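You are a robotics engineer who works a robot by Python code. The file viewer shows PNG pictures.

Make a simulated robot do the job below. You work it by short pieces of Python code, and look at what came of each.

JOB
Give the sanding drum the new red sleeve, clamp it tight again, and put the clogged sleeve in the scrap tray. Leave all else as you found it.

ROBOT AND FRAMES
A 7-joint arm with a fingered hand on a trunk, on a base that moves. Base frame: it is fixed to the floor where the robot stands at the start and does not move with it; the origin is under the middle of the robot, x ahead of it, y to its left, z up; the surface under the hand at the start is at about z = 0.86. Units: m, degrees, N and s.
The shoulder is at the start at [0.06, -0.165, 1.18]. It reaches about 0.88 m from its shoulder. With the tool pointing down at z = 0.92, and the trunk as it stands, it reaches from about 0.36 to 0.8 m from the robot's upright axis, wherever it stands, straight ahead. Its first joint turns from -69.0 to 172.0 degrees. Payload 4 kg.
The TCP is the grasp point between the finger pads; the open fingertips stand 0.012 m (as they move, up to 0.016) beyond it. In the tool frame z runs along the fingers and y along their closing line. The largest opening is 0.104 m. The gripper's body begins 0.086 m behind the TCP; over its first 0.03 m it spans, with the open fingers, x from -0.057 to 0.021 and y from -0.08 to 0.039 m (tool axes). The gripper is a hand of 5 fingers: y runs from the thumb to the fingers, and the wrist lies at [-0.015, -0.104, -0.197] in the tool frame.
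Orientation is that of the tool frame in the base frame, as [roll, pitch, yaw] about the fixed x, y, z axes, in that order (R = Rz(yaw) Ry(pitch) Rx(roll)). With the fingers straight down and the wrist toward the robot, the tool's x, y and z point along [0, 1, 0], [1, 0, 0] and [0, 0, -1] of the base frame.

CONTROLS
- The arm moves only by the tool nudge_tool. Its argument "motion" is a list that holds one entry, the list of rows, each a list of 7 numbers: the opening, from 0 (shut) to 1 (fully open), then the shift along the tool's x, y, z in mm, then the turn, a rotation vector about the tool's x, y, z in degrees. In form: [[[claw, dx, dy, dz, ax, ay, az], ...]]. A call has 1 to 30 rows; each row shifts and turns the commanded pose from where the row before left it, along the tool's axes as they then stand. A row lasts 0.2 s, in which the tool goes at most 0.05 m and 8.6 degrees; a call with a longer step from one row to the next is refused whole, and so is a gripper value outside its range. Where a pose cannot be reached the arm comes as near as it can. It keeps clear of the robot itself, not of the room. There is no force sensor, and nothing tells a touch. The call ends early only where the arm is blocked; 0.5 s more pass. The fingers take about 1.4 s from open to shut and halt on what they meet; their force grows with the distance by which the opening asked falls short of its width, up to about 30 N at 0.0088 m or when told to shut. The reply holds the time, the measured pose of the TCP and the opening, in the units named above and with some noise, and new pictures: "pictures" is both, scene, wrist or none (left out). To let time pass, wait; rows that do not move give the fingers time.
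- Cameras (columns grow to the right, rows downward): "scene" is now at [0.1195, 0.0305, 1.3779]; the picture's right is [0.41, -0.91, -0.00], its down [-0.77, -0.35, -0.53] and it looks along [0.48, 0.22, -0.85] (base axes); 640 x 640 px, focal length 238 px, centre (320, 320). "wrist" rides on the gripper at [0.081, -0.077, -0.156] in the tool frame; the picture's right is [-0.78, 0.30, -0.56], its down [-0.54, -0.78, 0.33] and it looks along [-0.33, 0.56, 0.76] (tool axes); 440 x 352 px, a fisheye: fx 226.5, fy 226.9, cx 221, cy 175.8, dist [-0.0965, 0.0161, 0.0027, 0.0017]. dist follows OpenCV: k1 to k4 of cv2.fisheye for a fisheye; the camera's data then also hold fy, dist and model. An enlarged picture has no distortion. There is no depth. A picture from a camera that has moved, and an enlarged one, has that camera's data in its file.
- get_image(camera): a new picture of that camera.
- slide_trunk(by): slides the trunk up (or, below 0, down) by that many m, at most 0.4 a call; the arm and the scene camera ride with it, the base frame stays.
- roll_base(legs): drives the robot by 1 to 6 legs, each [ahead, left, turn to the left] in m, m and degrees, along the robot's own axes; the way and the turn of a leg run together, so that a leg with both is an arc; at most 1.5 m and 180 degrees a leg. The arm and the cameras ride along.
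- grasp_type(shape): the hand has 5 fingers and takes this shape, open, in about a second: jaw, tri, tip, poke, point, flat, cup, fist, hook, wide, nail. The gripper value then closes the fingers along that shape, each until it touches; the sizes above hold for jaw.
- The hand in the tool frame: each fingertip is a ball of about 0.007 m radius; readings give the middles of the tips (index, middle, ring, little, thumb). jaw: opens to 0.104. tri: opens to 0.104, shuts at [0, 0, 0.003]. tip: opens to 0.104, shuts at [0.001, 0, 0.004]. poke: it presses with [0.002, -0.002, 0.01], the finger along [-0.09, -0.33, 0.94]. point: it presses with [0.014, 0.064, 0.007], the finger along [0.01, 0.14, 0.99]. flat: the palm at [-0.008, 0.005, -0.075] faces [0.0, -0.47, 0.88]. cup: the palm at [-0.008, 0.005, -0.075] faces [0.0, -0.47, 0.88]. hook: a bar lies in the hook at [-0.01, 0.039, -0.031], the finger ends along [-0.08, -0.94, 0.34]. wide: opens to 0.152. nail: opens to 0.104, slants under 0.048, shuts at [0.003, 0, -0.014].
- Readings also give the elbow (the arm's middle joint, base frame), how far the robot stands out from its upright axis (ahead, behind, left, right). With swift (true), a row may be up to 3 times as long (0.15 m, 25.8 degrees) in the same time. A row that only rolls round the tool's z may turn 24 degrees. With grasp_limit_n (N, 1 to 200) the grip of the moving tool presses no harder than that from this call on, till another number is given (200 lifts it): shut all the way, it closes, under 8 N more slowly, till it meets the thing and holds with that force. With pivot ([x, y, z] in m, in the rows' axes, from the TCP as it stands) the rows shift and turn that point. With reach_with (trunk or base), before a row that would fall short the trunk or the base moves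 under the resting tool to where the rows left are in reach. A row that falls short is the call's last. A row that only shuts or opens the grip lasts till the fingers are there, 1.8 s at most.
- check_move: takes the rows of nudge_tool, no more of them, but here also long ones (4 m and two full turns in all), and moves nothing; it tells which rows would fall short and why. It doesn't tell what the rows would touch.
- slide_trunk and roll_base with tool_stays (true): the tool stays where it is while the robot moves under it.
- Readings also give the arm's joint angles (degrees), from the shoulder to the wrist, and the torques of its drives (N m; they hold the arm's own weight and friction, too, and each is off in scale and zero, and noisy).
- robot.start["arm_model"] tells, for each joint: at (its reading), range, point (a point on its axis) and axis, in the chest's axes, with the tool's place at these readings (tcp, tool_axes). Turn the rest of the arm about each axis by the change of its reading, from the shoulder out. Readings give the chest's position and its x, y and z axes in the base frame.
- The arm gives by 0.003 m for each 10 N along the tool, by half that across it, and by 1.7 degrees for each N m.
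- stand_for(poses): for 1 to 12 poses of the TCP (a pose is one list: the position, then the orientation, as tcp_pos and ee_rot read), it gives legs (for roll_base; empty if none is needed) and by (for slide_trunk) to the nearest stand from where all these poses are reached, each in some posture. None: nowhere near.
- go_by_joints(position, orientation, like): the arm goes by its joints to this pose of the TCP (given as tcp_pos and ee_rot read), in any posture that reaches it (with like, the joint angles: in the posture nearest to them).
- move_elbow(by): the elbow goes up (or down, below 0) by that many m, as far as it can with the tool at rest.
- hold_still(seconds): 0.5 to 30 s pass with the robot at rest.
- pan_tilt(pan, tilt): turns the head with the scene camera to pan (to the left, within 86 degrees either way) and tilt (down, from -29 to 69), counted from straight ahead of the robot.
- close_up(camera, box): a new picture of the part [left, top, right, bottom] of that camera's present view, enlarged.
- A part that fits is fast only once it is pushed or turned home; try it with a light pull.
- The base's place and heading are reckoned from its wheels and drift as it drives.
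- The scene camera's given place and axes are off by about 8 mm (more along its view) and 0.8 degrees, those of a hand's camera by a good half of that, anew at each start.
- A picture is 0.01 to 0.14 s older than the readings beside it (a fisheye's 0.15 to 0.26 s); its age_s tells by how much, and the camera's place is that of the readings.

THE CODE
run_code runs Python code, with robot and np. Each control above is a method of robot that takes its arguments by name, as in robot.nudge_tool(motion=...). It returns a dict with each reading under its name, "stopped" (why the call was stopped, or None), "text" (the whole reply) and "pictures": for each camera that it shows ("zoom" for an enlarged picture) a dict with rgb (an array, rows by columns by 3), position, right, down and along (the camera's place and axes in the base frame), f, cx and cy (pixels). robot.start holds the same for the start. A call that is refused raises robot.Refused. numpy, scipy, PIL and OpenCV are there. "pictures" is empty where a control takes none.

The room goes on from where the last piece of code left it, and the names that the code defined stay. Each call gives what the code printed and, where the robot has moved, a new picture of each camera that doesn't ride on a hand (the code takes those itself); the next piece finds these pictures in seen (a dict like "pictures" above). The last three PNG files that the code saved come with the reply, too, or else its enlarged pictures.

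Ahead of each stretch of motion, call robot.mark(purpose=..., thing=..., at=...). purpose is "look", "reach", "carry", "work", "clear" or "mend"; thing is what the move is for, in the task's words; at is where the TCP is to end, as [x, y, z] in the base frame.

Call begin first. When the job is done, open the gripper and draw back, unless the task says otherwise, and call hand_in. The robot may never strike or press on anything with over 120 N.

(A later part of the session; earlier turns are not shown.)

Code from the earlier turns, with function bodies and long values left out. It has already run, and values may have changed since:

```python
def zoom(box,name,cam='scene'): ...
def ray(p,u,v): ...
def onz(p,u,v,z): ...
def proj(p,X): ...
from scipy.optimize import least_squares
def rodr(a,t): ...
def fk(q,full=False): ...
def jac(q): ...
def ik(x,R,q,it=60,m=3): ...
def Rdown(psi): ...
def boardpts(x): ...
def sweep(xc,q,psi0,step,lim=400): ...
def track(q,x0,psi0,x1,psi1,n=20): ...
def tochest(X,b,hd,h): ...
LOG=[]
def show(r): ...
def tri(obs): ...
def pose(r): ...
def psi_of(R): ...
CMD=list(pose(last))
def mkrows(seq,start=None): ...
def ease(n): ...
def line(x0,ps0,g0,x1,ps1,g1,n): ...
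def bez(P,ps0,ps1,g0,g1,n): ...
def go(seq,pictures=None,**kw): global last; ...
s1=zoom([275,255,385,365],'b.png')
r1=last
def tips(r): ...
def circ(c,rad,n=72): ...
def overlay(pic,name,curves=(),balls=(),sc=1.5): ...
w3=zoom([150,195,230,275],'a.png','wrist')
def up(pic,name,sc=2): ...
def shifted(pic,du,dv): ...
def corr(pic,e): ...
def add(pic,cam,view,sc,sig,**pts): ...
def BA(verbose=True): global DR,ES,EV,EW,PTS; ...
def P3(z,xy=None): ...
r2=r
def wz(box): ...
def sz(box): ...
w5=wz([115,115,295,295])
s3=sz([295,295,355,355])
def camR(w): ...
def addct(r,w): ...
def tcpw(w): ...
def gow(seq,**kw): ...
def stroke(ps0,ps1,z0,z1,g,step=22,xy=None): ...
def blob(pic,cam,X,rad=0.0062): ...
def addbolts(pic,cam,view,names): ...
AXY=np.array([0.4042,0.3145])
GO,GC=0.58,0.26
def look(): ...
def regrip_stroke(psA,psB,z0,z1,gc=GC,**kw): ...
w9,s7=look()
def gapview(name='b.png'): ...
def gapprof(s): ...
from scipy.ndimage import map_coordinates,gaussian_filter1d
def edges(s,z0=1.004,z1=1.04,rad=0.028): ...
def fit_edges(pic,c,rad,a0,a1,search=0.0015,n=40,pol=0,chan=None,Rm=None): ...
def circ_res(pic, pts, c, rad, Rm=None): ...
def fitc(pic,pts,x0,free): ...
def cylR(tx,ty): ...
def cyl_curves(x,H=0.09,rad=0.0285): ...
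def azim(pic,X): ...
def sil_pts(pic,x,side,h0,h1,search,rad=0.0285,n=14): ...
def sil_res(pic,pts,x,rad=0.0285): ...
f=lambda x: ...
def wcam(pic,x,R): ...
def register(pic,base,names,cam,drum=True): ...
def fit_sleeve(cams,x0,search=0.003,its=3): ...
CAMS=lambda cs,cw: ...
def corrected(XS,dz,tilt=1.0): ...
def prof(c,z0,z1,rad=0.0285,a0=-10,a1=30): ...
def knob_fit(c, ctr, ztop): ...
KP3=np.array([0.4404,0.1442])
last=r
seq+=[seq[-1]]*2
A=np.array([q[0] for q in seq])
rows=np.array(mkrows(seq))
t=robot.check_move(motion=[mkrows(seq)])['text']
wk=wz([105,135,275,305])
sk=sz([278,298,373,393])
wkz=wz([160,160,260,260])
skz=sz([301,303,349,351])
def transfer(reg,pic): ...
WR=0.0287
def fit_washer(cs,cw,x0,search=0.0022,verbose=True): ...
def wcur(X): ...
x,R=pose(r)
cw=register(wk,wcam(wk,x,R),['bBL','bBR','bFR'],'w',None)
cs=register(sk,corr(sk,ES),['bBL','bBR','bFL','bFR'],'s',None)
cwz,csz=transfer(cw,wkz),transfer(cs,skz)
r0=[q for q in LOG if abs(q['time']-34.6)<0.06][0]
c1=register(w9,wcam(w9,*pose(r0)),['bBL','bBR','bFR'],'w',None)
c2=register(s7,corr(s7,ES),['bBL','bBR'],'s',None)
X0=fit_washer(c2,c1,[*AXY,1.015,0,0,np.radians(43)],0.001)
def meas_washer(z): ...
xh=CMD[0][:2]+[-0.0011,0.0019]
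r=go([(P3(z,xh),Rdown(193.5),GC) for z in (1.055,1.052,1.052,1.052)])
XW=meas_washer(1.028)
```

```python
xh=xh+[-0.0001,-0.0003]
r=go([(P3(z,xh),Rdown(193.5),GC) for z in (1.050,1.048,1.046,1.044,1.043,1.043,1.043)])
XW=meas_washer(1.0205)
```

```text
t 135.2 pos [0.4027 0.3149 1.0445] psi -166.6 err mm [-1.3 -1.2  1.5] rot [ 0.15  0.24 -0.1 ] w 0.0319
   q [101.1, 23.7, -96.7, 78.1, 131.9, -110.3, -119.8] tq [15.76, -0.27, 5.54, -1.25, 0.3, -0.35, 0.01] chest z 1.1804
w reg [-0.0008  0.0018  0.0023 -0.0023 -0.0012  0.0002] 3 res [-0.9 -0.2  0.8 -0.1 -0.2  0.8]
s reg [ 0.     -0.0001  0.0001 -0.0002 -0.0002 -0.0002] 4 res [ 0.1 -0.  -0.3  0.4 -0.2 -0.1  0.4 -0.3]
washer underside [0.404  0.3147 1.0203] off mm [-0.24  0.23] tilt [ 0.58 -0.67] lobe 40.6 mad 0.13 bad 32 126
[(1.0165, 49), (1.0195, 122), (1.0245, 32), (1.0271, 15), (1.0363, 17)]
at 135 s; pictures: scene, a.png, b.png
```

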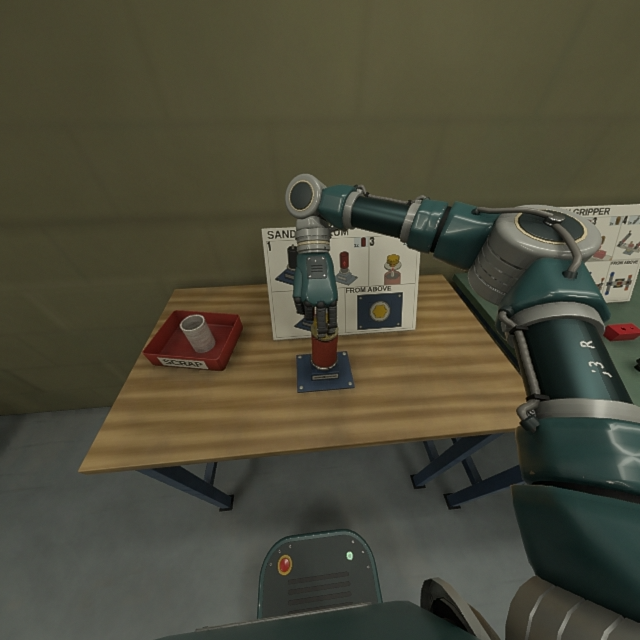

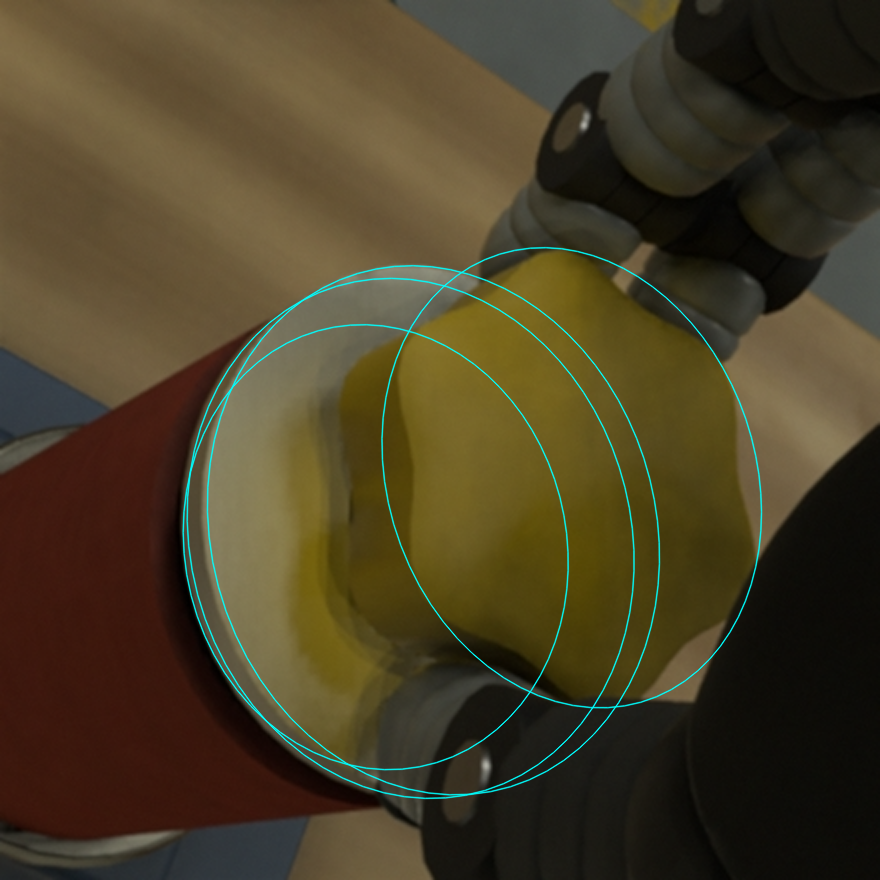

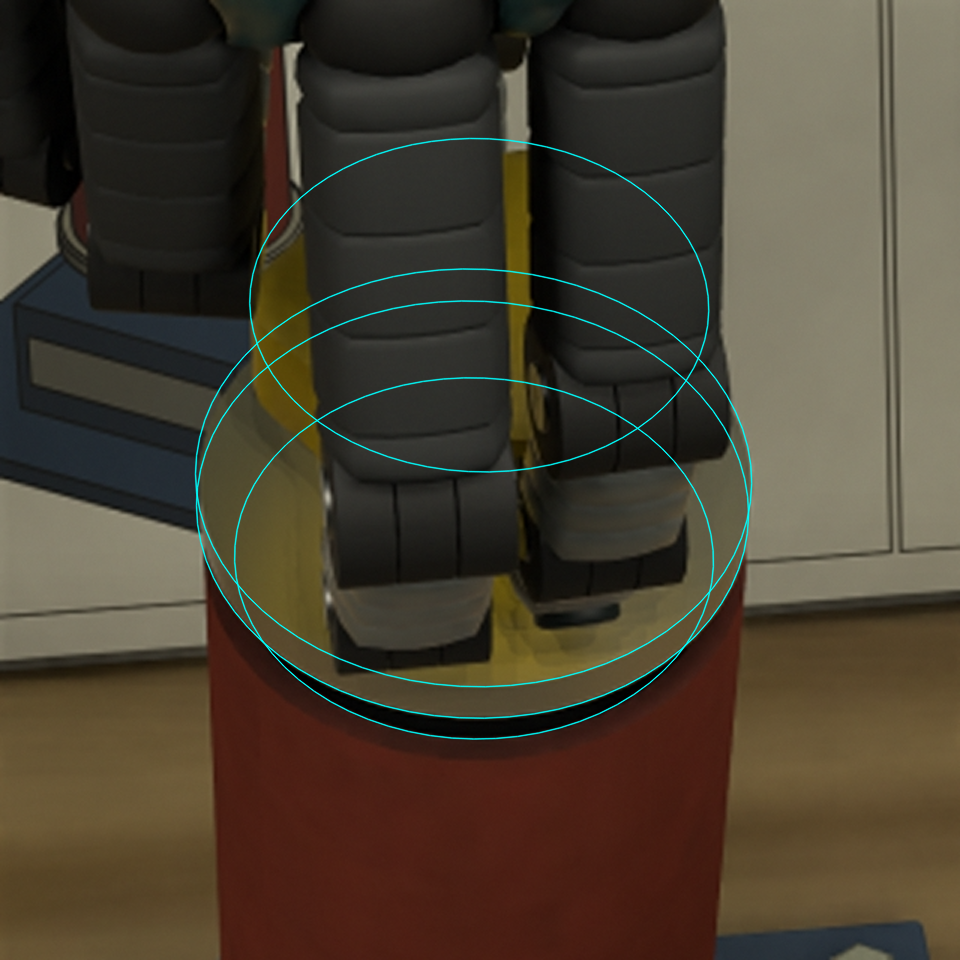

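```python
robot.mark(purpose='work',thing='clamp knob: screw it tight',at=list(P3(1.037)))
XC=np.array([0.4050,0.3151])
seq=stroke(193.5,-46.5,1.043,1.042,GC,20,XC)
for i in range(4): seq[i]=(np.r_[xh+(XC-xh)*(i+1)/5,seq[i][0][2]],seq[i][1],GC)
seq+=[seq[-1]]*2
r=go(seq);print(r['fingertips'])
skz=sz([301,305,349,353]);wkz=wz([160,160,260,260]);print(edges(skz,1.008,1.03,0.0286));up(wkz,'a.png',2);up(skz,'b.png',1.5)
```

```text
t 138.4 pos [0.4029 0.3138 1.0424] psi -46.4 err mm [-2.1 -1.3  0.4] rot [-0.07 -0.07  0.1 ] w 0.0319
   q [126.4, 17.7, -119.4, 111.3, 95.2, -93.8, 142.7] tq [13.03, -0.12, 5.57, -3.73, -0.79, 0.17, 0.14] chest z 1.18
[[0.0089, 0.0235, 0.004], [-0.0087, 0.023, 0.0041], [-0.0249, -0.004, -0.0653], [-0.037, -0.0046, -0.0703], [-0.0022, -0.0259, 0.0034]]
[(1.0164, 35), (1.0185, 127), (1.0235, 50)]
at 138 s; pictures: scene, a.png, b.png
```

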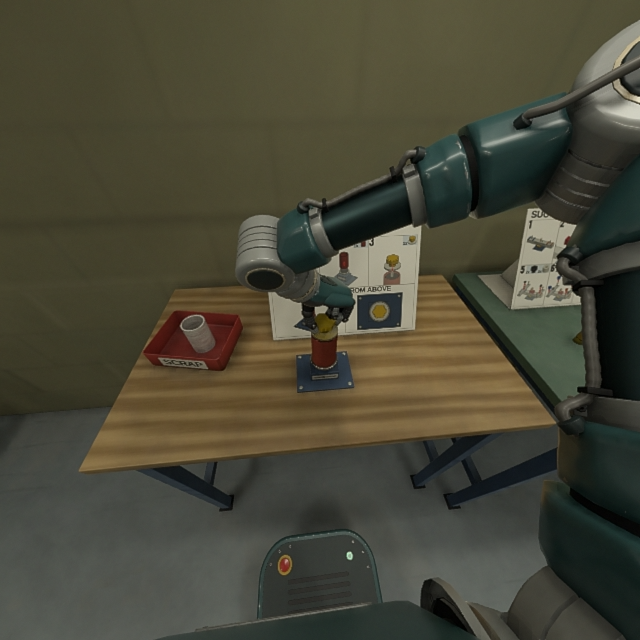

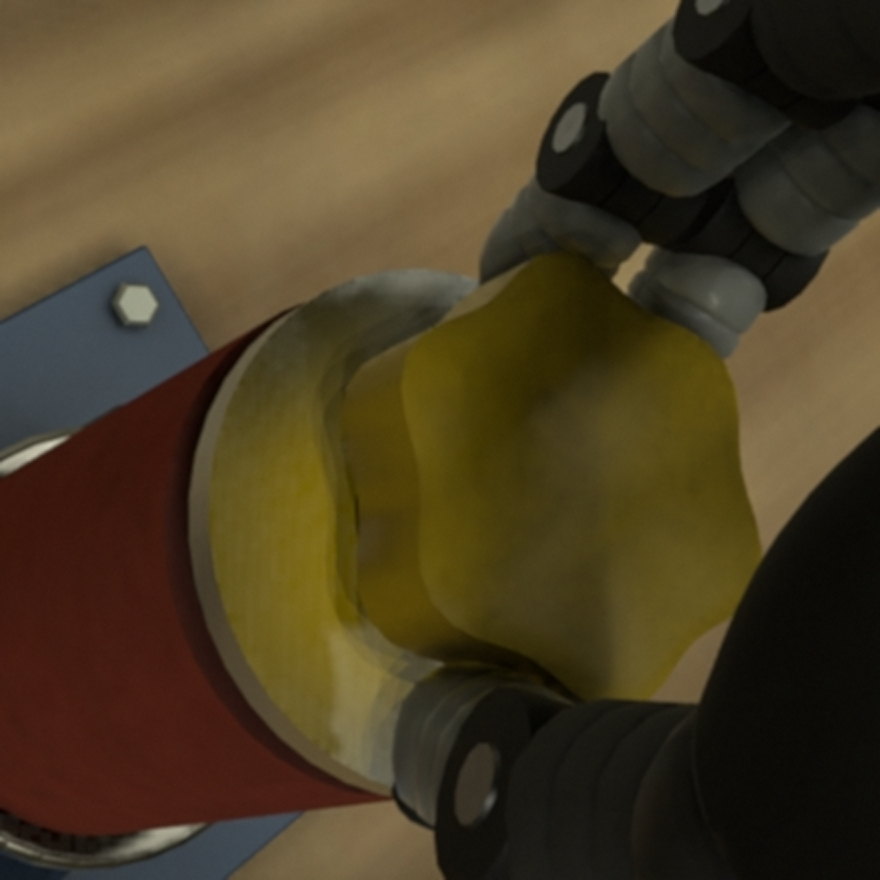

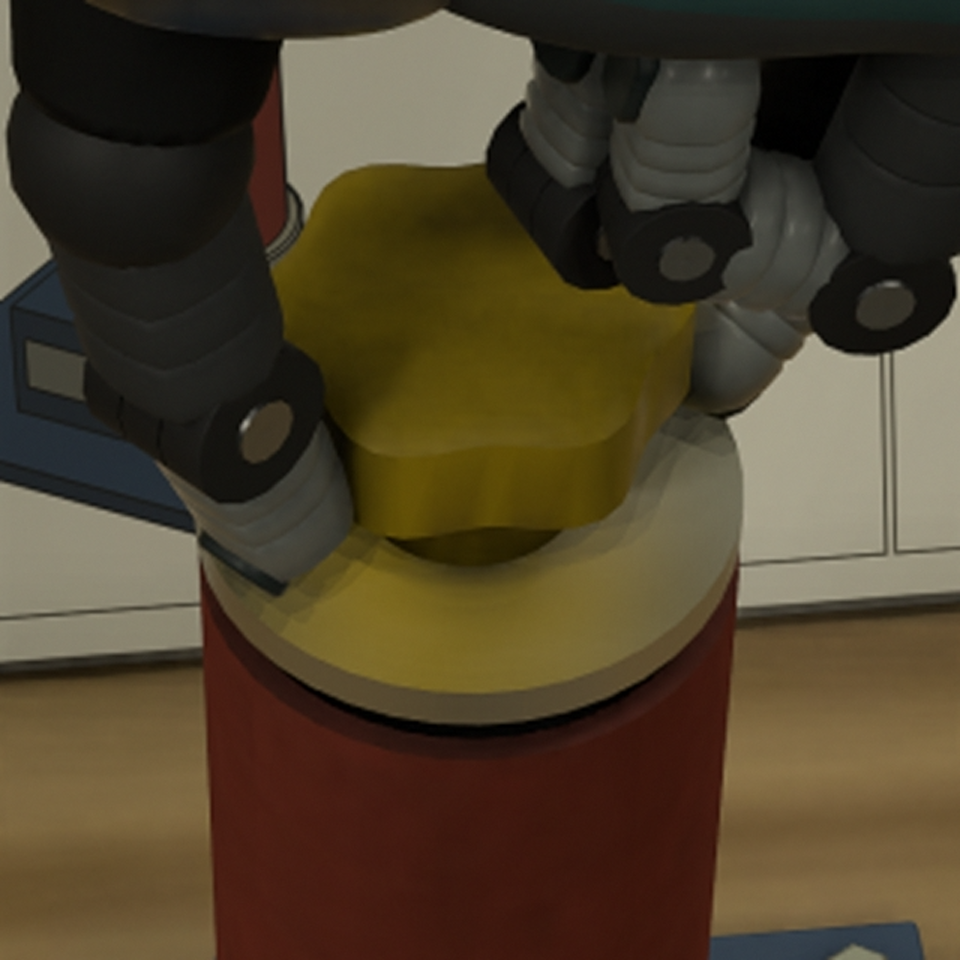

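```python
XC=np.array([0.4054,0.3154])
def regrip_cw(psA,psB,z0,z1,gc=GC,step=22,**kw):
    x,R=CMD;p0=psi_of(R)
    seq=[(x,R,GO)]+stroke(p0,psA,x[2],z0,GO,23.5,XC)
    seq+=[(P3(z0,XC),Rdown(psA),gc)]+stroke(psA,psB,z0,z1,gc,step,XC)+[(P3(z1,XC),Rdown(psB),gc)]
    return go(seq,**kw)
U=1.0185
for _ in range(3):
    r=regrip_cw(193.5,-46.5,U+0.0245,U+0.0233);U-=0.001
    skz=sz([301,305,349,353]);e=edges(skz,1.008,1.03,0.0286);print(round(U,4),e,r['fingertips'][4])
    if r['stopped'] or not any(abs(z-U-0.005)<0.00035 for z,g in e):break
up(skz,'b.png',1.5)
```

```text
t 146.6 pos [0.4033 0.3125 1.04  ] psi -46.5 err mm [-2.1 -2.9 -1.8] rot [ 0.07 -0.07  0.  ] w 0.0327
   q [123.8, 18.8, -116.5, 111.1, 93.7, -96.9, 143.2] tq [13.88, -0.55, 6.57, -3.75, -0.81, 0.44, 0.19] chest z 1.1789
1.0175 [(1.0165, 40), (1.0175, 133), (1.0226, 49)] [-0.0002, -0.0262, 0.0042]
t 154.6 pos [0.4027 0.3132 1.0413] psi -46.6 err mm [-2.7 -2.2  0.5] rot [ 0.36  0.06 -0.1 ] w 0.033
   q [123.8, 19.1, -116.7, 111.2, 93.5, -96.3, 143.2] tq [13.26, -0.39, 5.87, -3.89, -1.08, 0.28, 0.23] chest z 1.1808
1.0165 [(1.0128, 17), (1.0165, 106), (1.0215, 44)] [-0.0009, -0.0265, 0.0035]
t 162.8 pos [0.4036 0.3139 1.0392] psi -46.3 err mm [-1.8 -1.5 -0.6] rot [ 0.06 -0.36  0.2 ] w 0.0327
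   q [123.3, 19.1, -116.3, 111.4, 92.7, -96.8, 143.4] tq [14.48, -0.01, 6.19, -4.22, -1.31, -0.15, 0.2] chest z 1.1805
1.0155 [(1.0129, 23), (1.0155, 103), (1.0205, 44)] [-0.0015, -0.0266, 0.003]
at 163 s; pictures: scene, b.png
```

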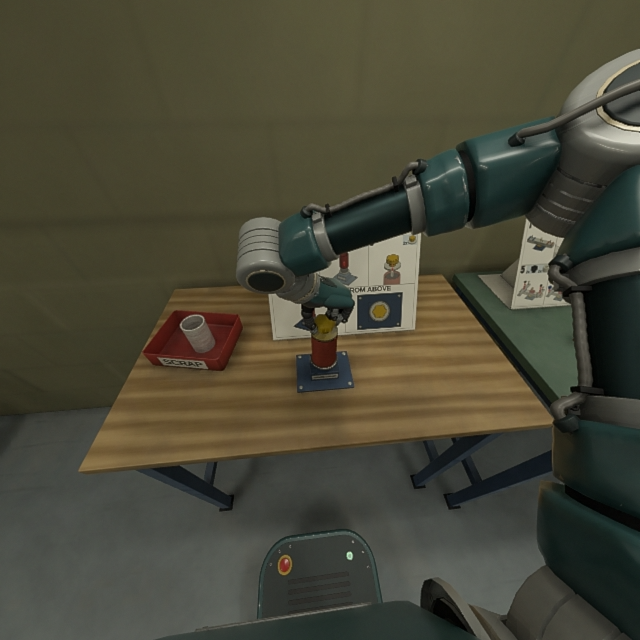

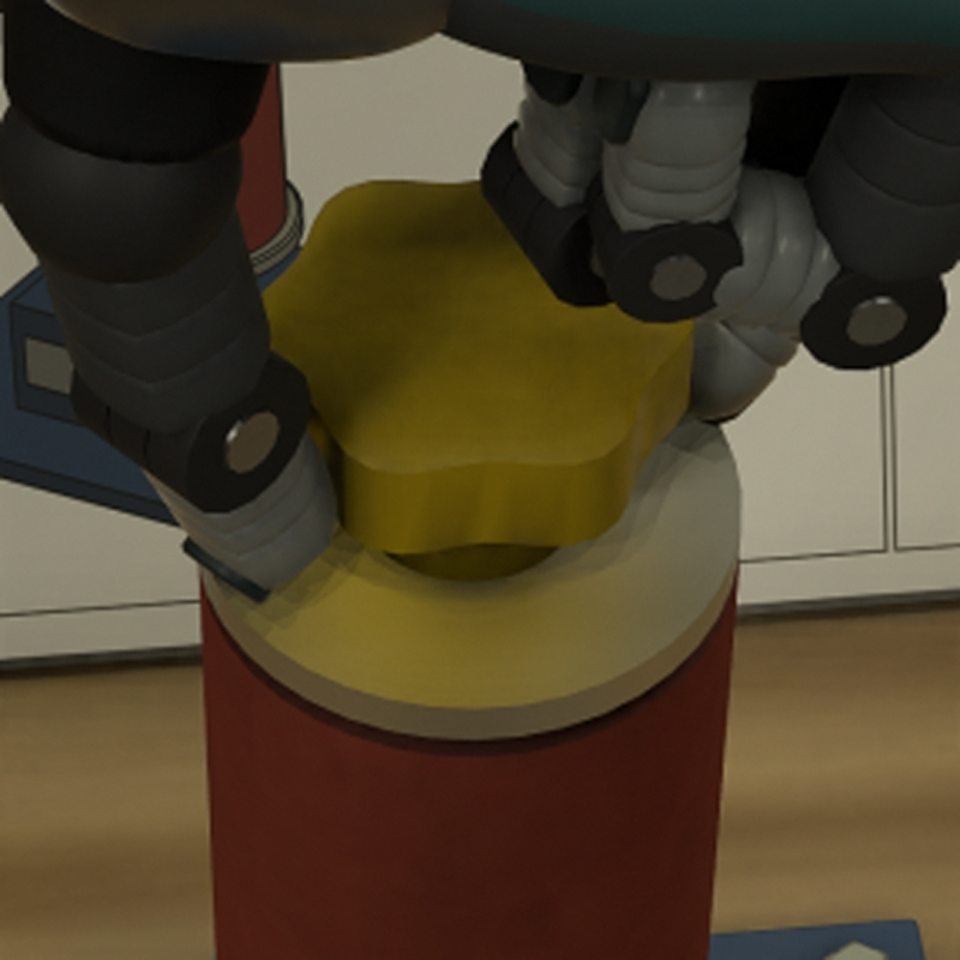

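```python
print('original',edges(s3,1.008,1.03,0.0286),edges(s1,1.008,1.03,0.0286))
for _ in range(2):
    r=regrip_cw(193.5,-46.5,U+0.0245,U+0.0233);U-=0.001
    skz=sz([301,305,349,353]);e=edges(skz,1.008,1.03,0.0286);print(round(U,4),e,r['fingertips'][4])
    if r['stopped'] or not any(abs(z-U-0.005)<0.00035 for z,g in e):break
up(skz,'b.png',1.5)
```

```text
original [(1.012, 20), (1.0169, 34)] [(1.012, 22), (1.0169, 67)]
t 171.0 pos [0.4049 0.3127 1.0382] psi -46.6 err mm [-0.5 -2.7 -0.6] rot [ 0.21 -0.22 -0.1 ] w 0.0322
   q [123.5, 19.0, -116.6, 111.3, 93.1, -96.6, 143.5] tq [13.79, -0.09, 6.19, -3.13, -0.83, 0.54, 0.19] chest z 1.1796
1.0145 [(1.0129, 32), (1.0146, 104), (1.0196, 41)] [-0.0015, -0.0266, 0.003]
t 179.5 pos [0.4026 0.3129 1.0375] psi -46.8 err mm [-2.8 -2.5 -0.3] rot [ 0.27 -0.29 -0.3 ] w 0.0333
   q [123.8, 18.7, -117.2, 111.5, 93.4, -96.0, 144.0] tq [13.31, -0.55, 5.9, -3.62, -0.91, 0.38, 0.13] chest z 1.18
1.0135 [(1.0127, 44), (1.0135, 104), (1.0185, 42)] [-0.0003, -0.0259, 0.0026]
at 180 s; pictures: scene, b.png
```

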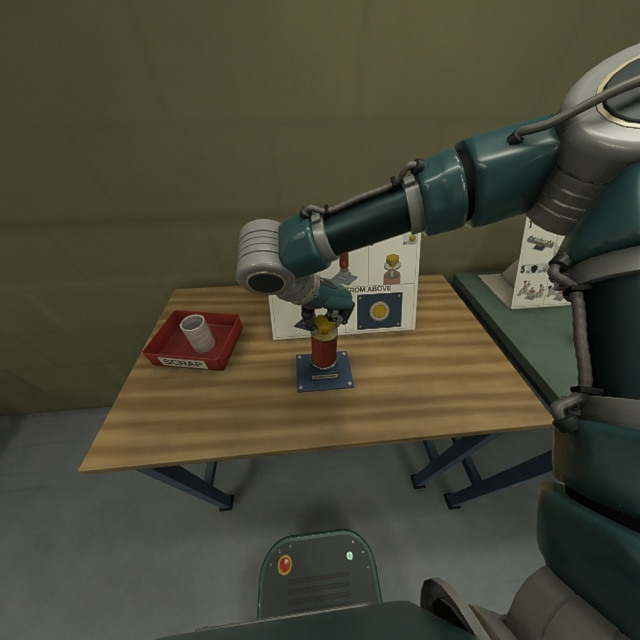

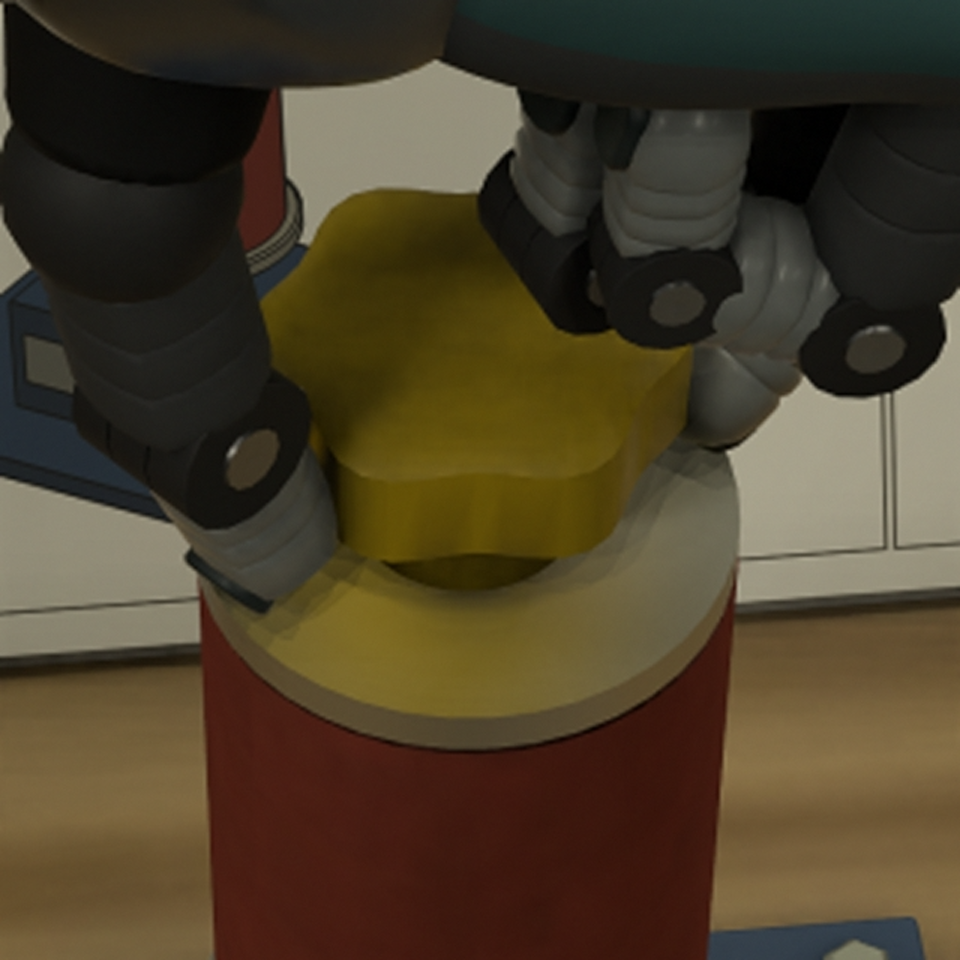

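```python
r=regrip_cw(193.5,-46.5,U+0.0245,U+0.0233);U-=0.001
skz=sz([301,305,349,353]);e=edges(skz,1.008,1.03,0.0286);print(round(U,4),e,r['fingertips'])
wkz=wz([160,160,260,260]);up(wkz,'a.png',2);up(skz,'b.png',1.5)
kc,gr=knob_fit(corr(skz,ES),P3(1.0432),1.0432)
```

```text
t 187.6 pos [0.4044 0.3124 1.0356] psi -46.7 err mm [-1.  -3.  -1.2] rot [-0.07  0.07 -0.2 ] w 0.0319
   q [123.8, 18.4, -117.6, 111.2, 93.6, -95.7, 143.7] tq [13.43, -0.45, 6.26, -3.54, -0.91, 0.64, 0.24] chest z 1.1792
1.0125 [(1.0125, 65), (1.0175, 38)] [[0.009, 0.0244, 0.0037], [-0.0087, 0.0233, 0.0038], [-0.0245, -0.0035, -0.0663], [-0.0369, -0.0061, -0.0706], [-0.0018, -0.0258, 0.0028]]
knob [0.4021 0.3138 0.0233 0.0021] lobe at 36.598555761960945 groove at 6.598555761960938 mad 0.96
at 188 s; pictures: scene, a.png, b.png
```

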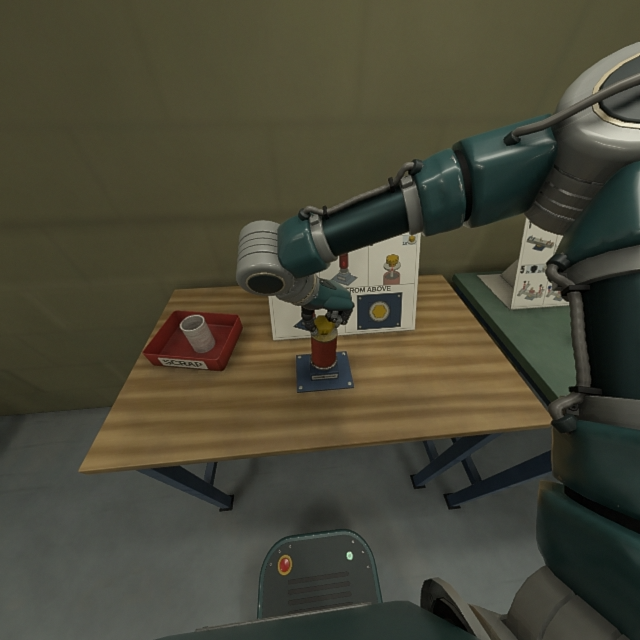

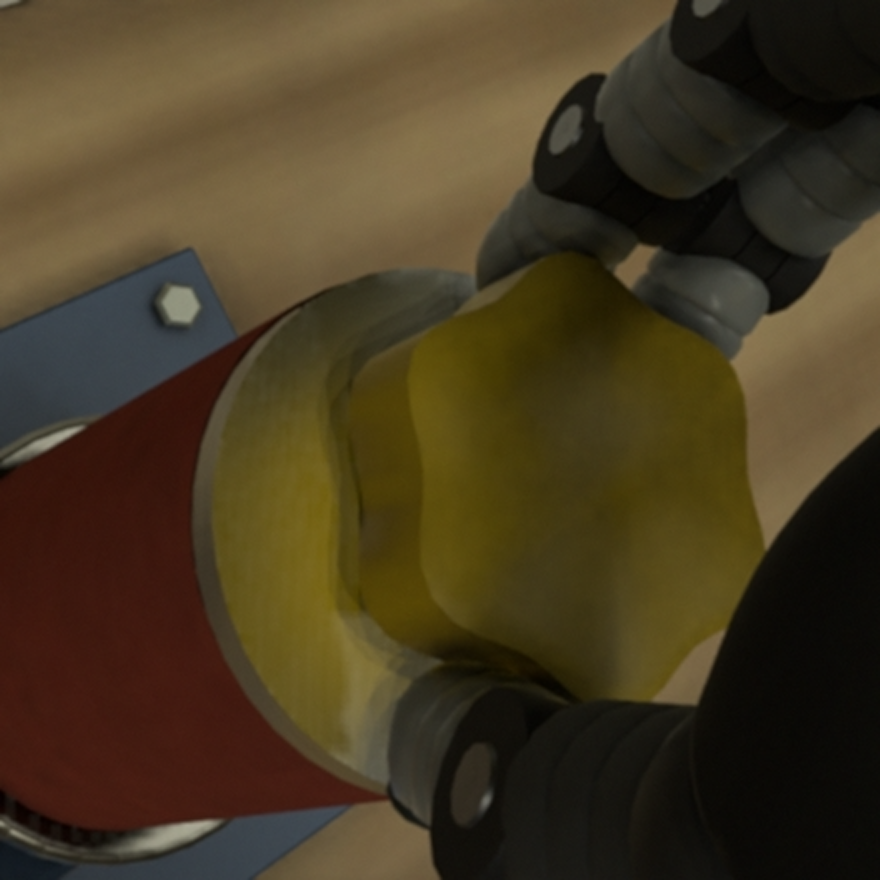

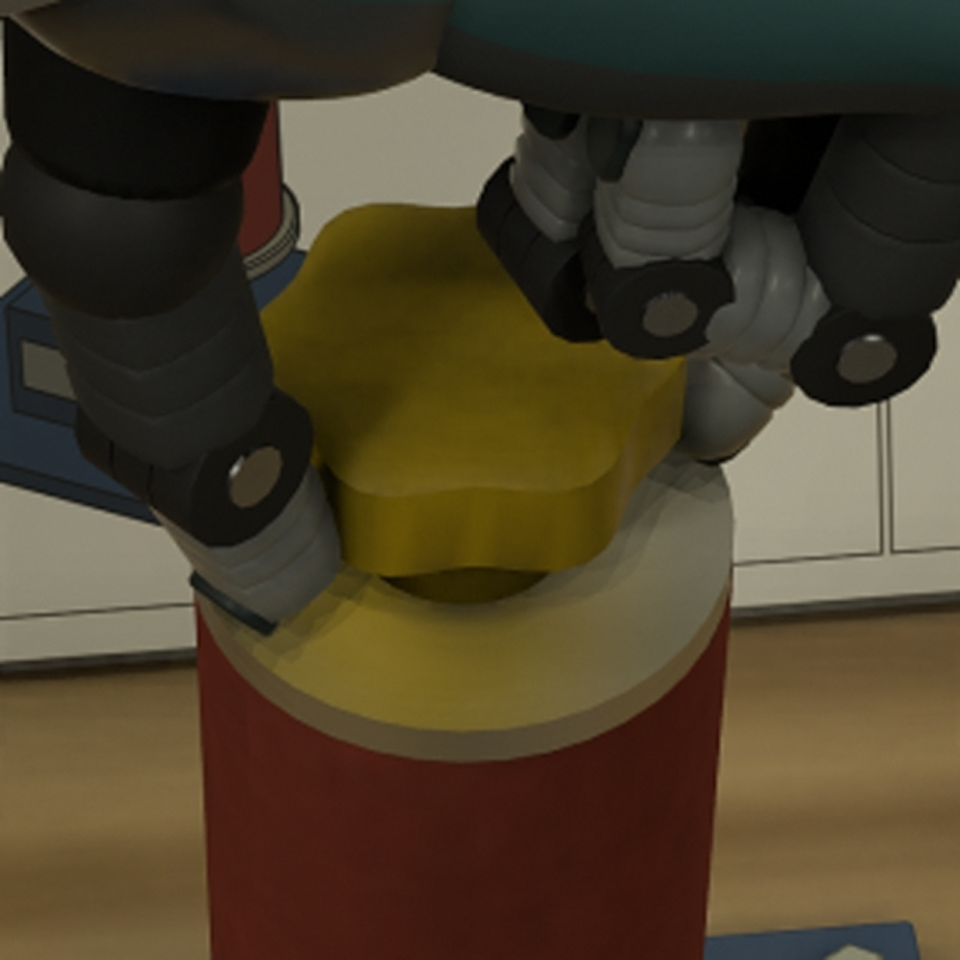

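```python
def lobe_phase(wp,r,ztop=1.0428):
    x,R=pose(r);cw=wcam(wp,x,R);ctr=P3(ztop);az=azim(cw,ctr);im=cw['rgb'].astype(float);yel=(im[...,0]+im[...,1])/2-im[...,2];P=[]
    for a in np.radians(az+180+np.linspace(-45,85,60)):
        rr=np.arange(0.015,0.027,0.0001);uv=proj(cw,ctr+np.outer(rr,[np.cos(a),np.sin(a),0]))
        v=map_coordinates(yel,[uv[:,1]-.5,uv[:,0]-.5],order=1);j=gaussian_filter1d(v,2,order=1).argmin();P.append(ctr[:2]+rr[j]*np.array([np.cos(a),np.sin(a)]))
    P=np.array(P)
    def f(v):
        d=P-v[:2];return (np.hypot(*d.T)-0.0214-0.0015*np.cos(6*(np.arctan2(d[:,1],d[:,0])-v[2])))*1000
    s=min((least_squares(f,[*AXY,ph],x_scale=[1e-3,1e-3,0.1],loss='soft_l1',f_scale=0.15) for ph in (0,0.35,0.7)),key=lambda s:s.cost)
    ph=np.degrees(s.x[2])%60;lag=(ph+30-psi_of(R)+30)%60-30
    return 'lobe %.1f lag %.1f mad %.2f'%(ph,lag,np.median(np.abs(s.fun)))
print('before',lobe_phase(wkz,last,1.0433),'| original',lobe_phase(w3,r1),lobe_phase(w5,r2))
x,R=CMD;ZG=1.0368
seq=[(x,R,GO)]+stroke(-46.5,133.5,x[2],ZG,GO,23.5,XC)+[(P3(ZG,XC),Rdown(133.5),0.0)]+stroke(133.5,33.5,ZG,ZG-0.0005,0.0,17,XC)
seq+=[seq[-1]]*2;ZG-=0.0005
r=go(seq)
def chk():
    wkz=wz([160,160,260,260]);skz=sz([301,305,349,353]);up(wkz,'a.png',2);up(skz,'b.png',1.5)
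    print(lobe_phase(wkz,last),edges(skz,1.008,1.022,0.0286),last['fingertips'])
chk()
```

```text
before lobe 40.8 lag -2.5 mad 0.11 | original lobe 43.1 lag -1.1 mad 0.04 lobe 38.6 lag -5.1 mad 0.73
t 194.5 pos [0.4052 0.3131 1.0345] psi 33.1 err mm [-0.2 -2.3 -1.8] rot [-0.   0.  -0.4] w 0.0301
   q [111.6, 47.8, -104.0, 126.5, 69.0, -65.4, 66.3] tq [12.35, -3.35, 7.13, -1.24, -0.43, 1.16, 0.17] chest z 1.1806
lobe 1.7 lag -1.4 mad 0.08 [(1.0122, 61), (1.0171, 58)] [[0.0088, 0.0231, 0.0046], [-0.0091, 0.0227, 0.0031], [-0.0253, -0.0051, -0.0648], [-0.0369, -0.0061, -0.0706], [-0.0018, -0.0258, 0.0028]]
at 195 s; pictures: scene, a.png, b.png
```

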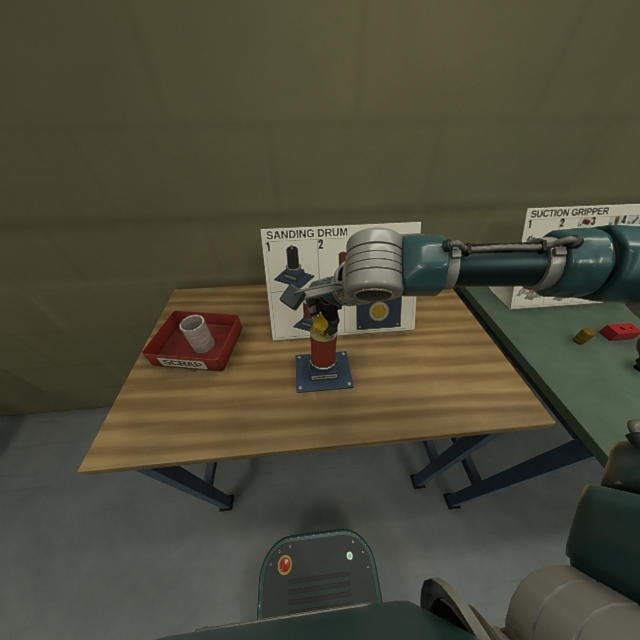

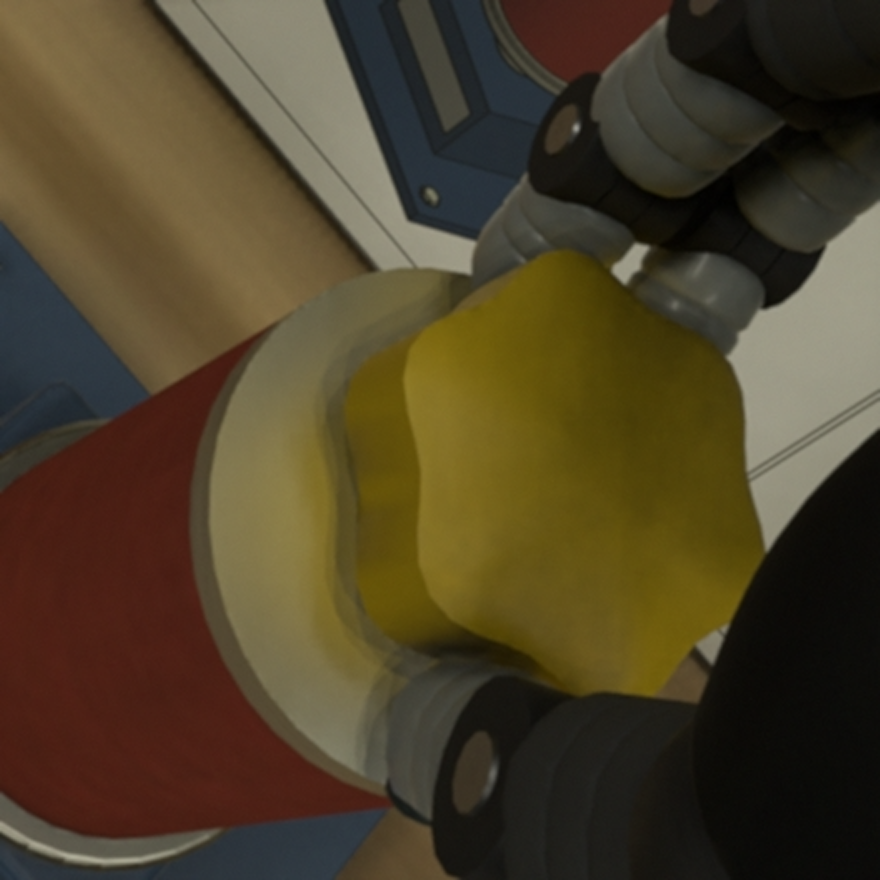

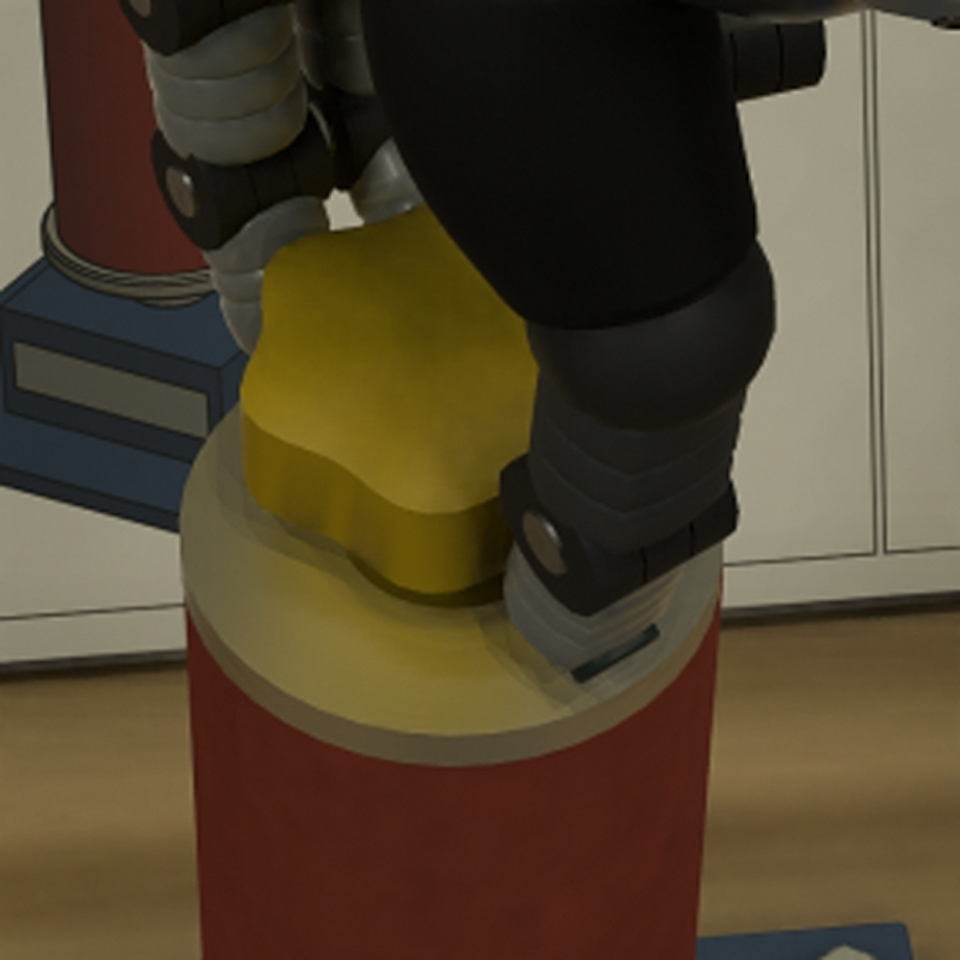

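```python
PS=33.5
def turn(d):
    global PS
    r=go([(P3(ZG,XC),Rdown(PS-d/2),0.0),(P3(ZG,XC),Rdown(PS-d),0.0),(P3(ZG,XC),Rdown(PS-d),0.0),(P3(ZG,XC),Rdown(PS-d),0.0)]);PS-=d;chk();return r
r=turn(22)
```

```text
t 195.4 pos [0.4044 0.3136 1.0352] psi 11.3 err mm [-1.  -1.8 -1.1] rot [ 0.24 -0.16 -0.2 ] w 0.0302
   q [112.9, 40.9, -104.5, 126.9, 66.6, -79.7, 92.0] tq [12.3, -3.49, 7.28, -0.77, -0.66, 1.19, 0.34] chest z 1.1803
lobe 40.3 lag -1.0 mad 0.13 [(1.0121, 60), (1.017, 54)] [[0.0088, 0.0231, 0.0046], [-0.0091, 0.0227, 0.0031], [-0.0256, -0.004, -0.0666], [-0.0369, -0.0061, -0.0706], [-0.0018, -0.0258, 0.0028]]
at 195 s; pictures: scene, a.png, b.png
```

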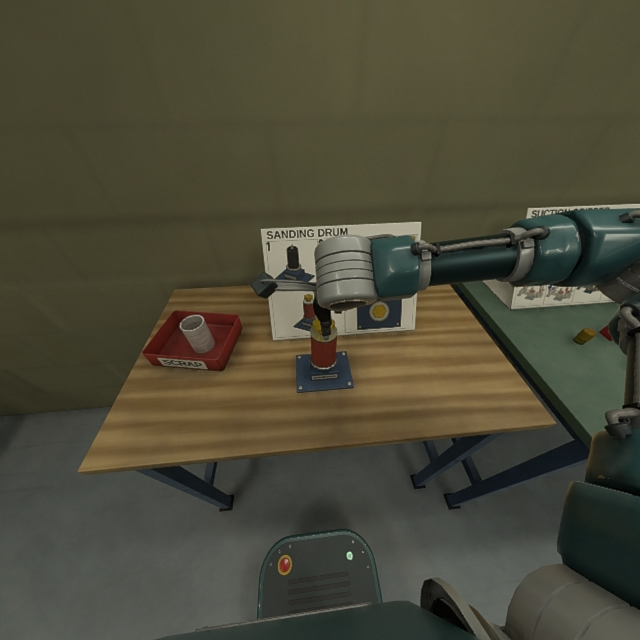

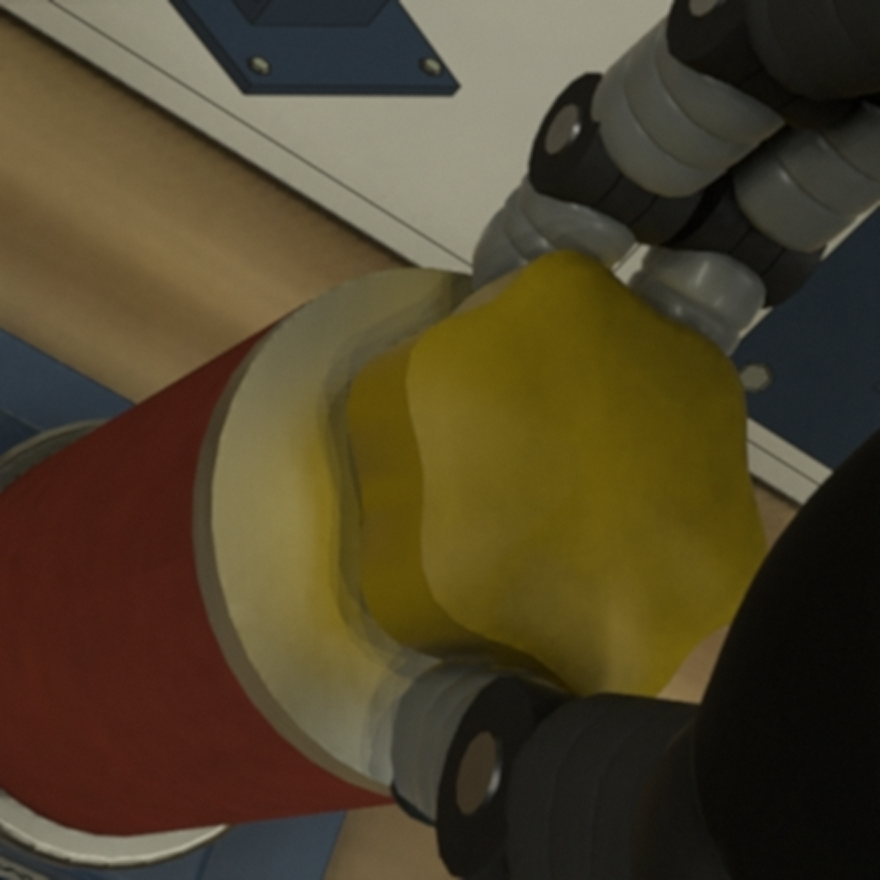

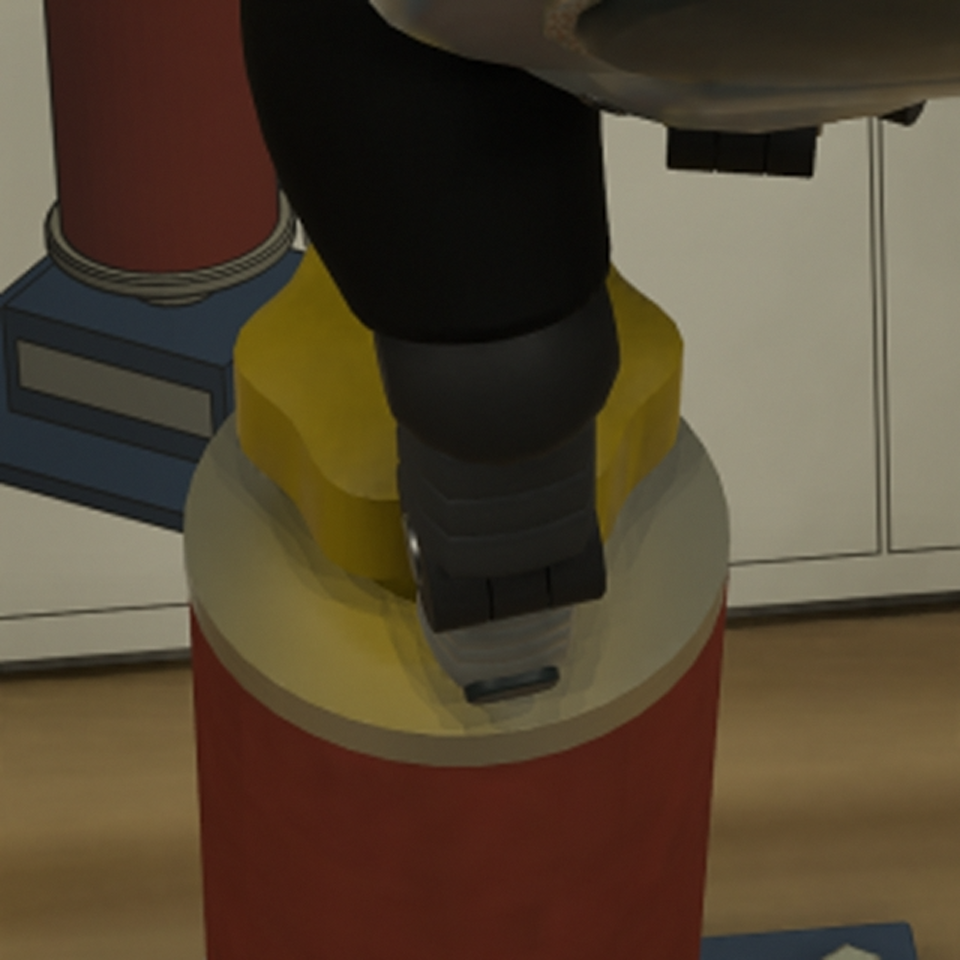

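```python
r=turn(12)
```

```text
t 196.6 pos [0.4042 0.3123 1.0359] psi -0.5 err mm [-1.2 -3.1 -0.4] rot [-0.  -0.1 -0. ] w 0.0299
   q [113.8, 36.5, -105.1, 125.3, 68.8, -86.8, 103.9] tq [13.68, -2.22, 8.05, -1.74, -1.21, 1.23, 0.37] chest z 1.1794
lobe 28.4 lag -1.1 mad 0.13 [(1.0121, 54), (1.0171, 57)] [[0.0092, 0.0248, 0.0041], [-0.0091, 0.0227, 0.0031], [-0.0256, -0.004, -0.0666], [-0.0369, -0.0061, -0.0706], [0.0001, -0.0259, 0.0031]]
at 197 s; pictures: scene, a.png, b.png
```

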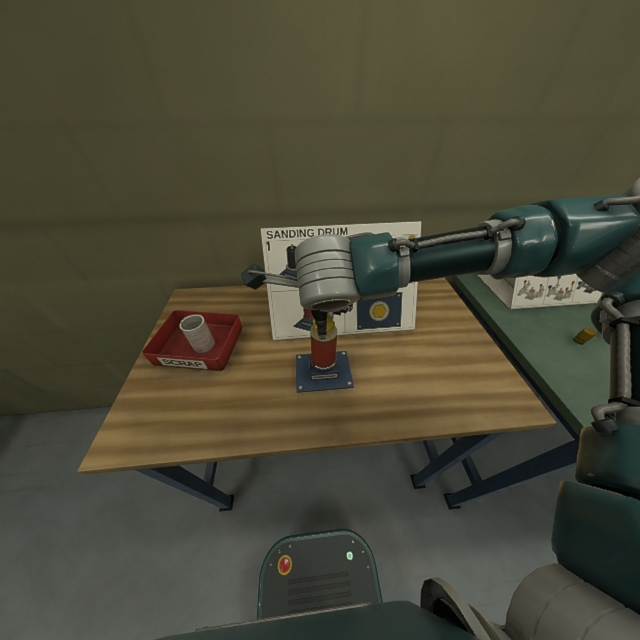

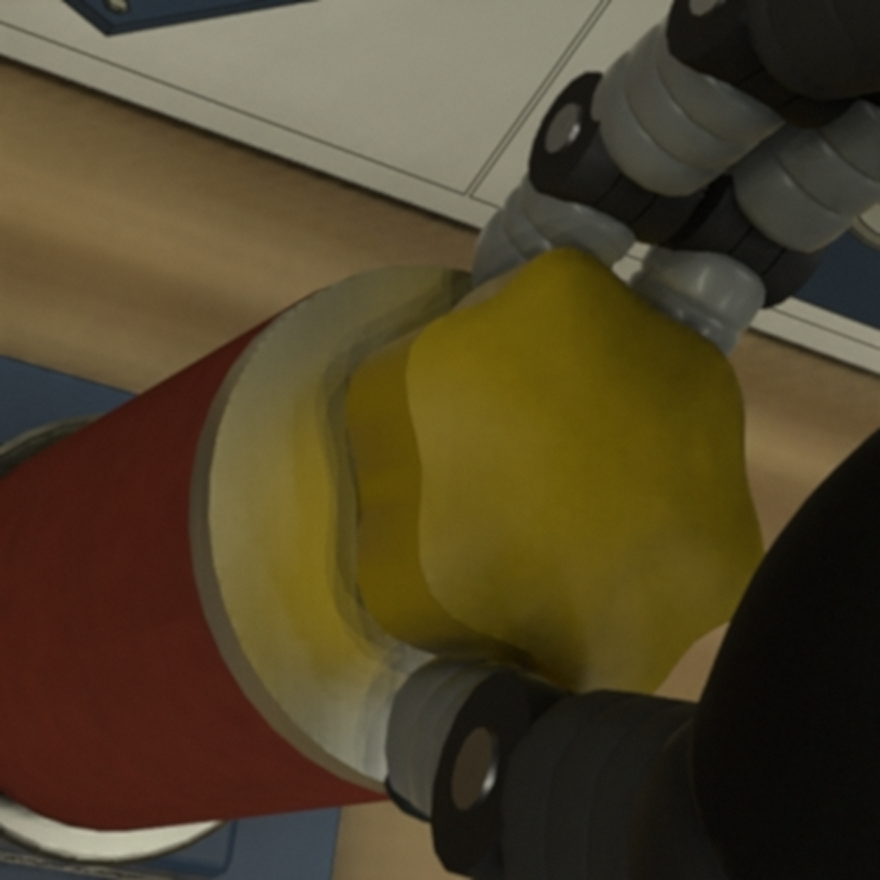

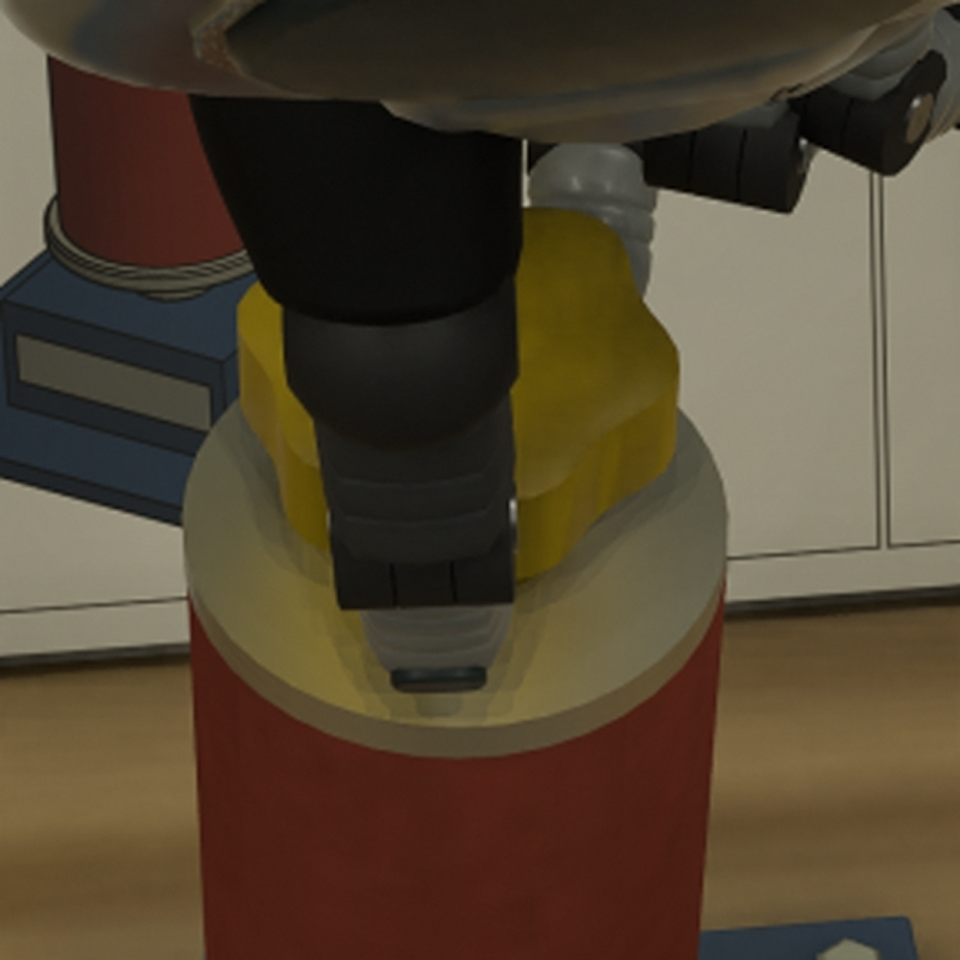

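```python
r=turn(15)
```

```text
t 197.6 pos [0.4037 0.3127 1.0357] psi -15.4 err mm [-1.7 -2.7 -0.6] rot [ 0.36 -0.2   0.1 ] w 0.0295
   q [113.2, 31.7, -104.4, 122.3, 72.5, -95.4, 117.9] tq [12.9, -2.37, 7.34, -2.27, -0.83, 0.9, 0.41] chest z 1.1794
lobe 13.8 lag -0.8 mad 0.11 [(1.012, 56), (1.017, 51)] [[0.01, 0.0225, 0.0046], [-0.0075, 0.0232, 0.0023], [-0.0256, -0.004, -0.0666], [-0.0369, -0.0061, -0.0706], [-0.0017, -0.0263, 0.003]]
at 198 s; pictures: scene, a.png, b.png
```

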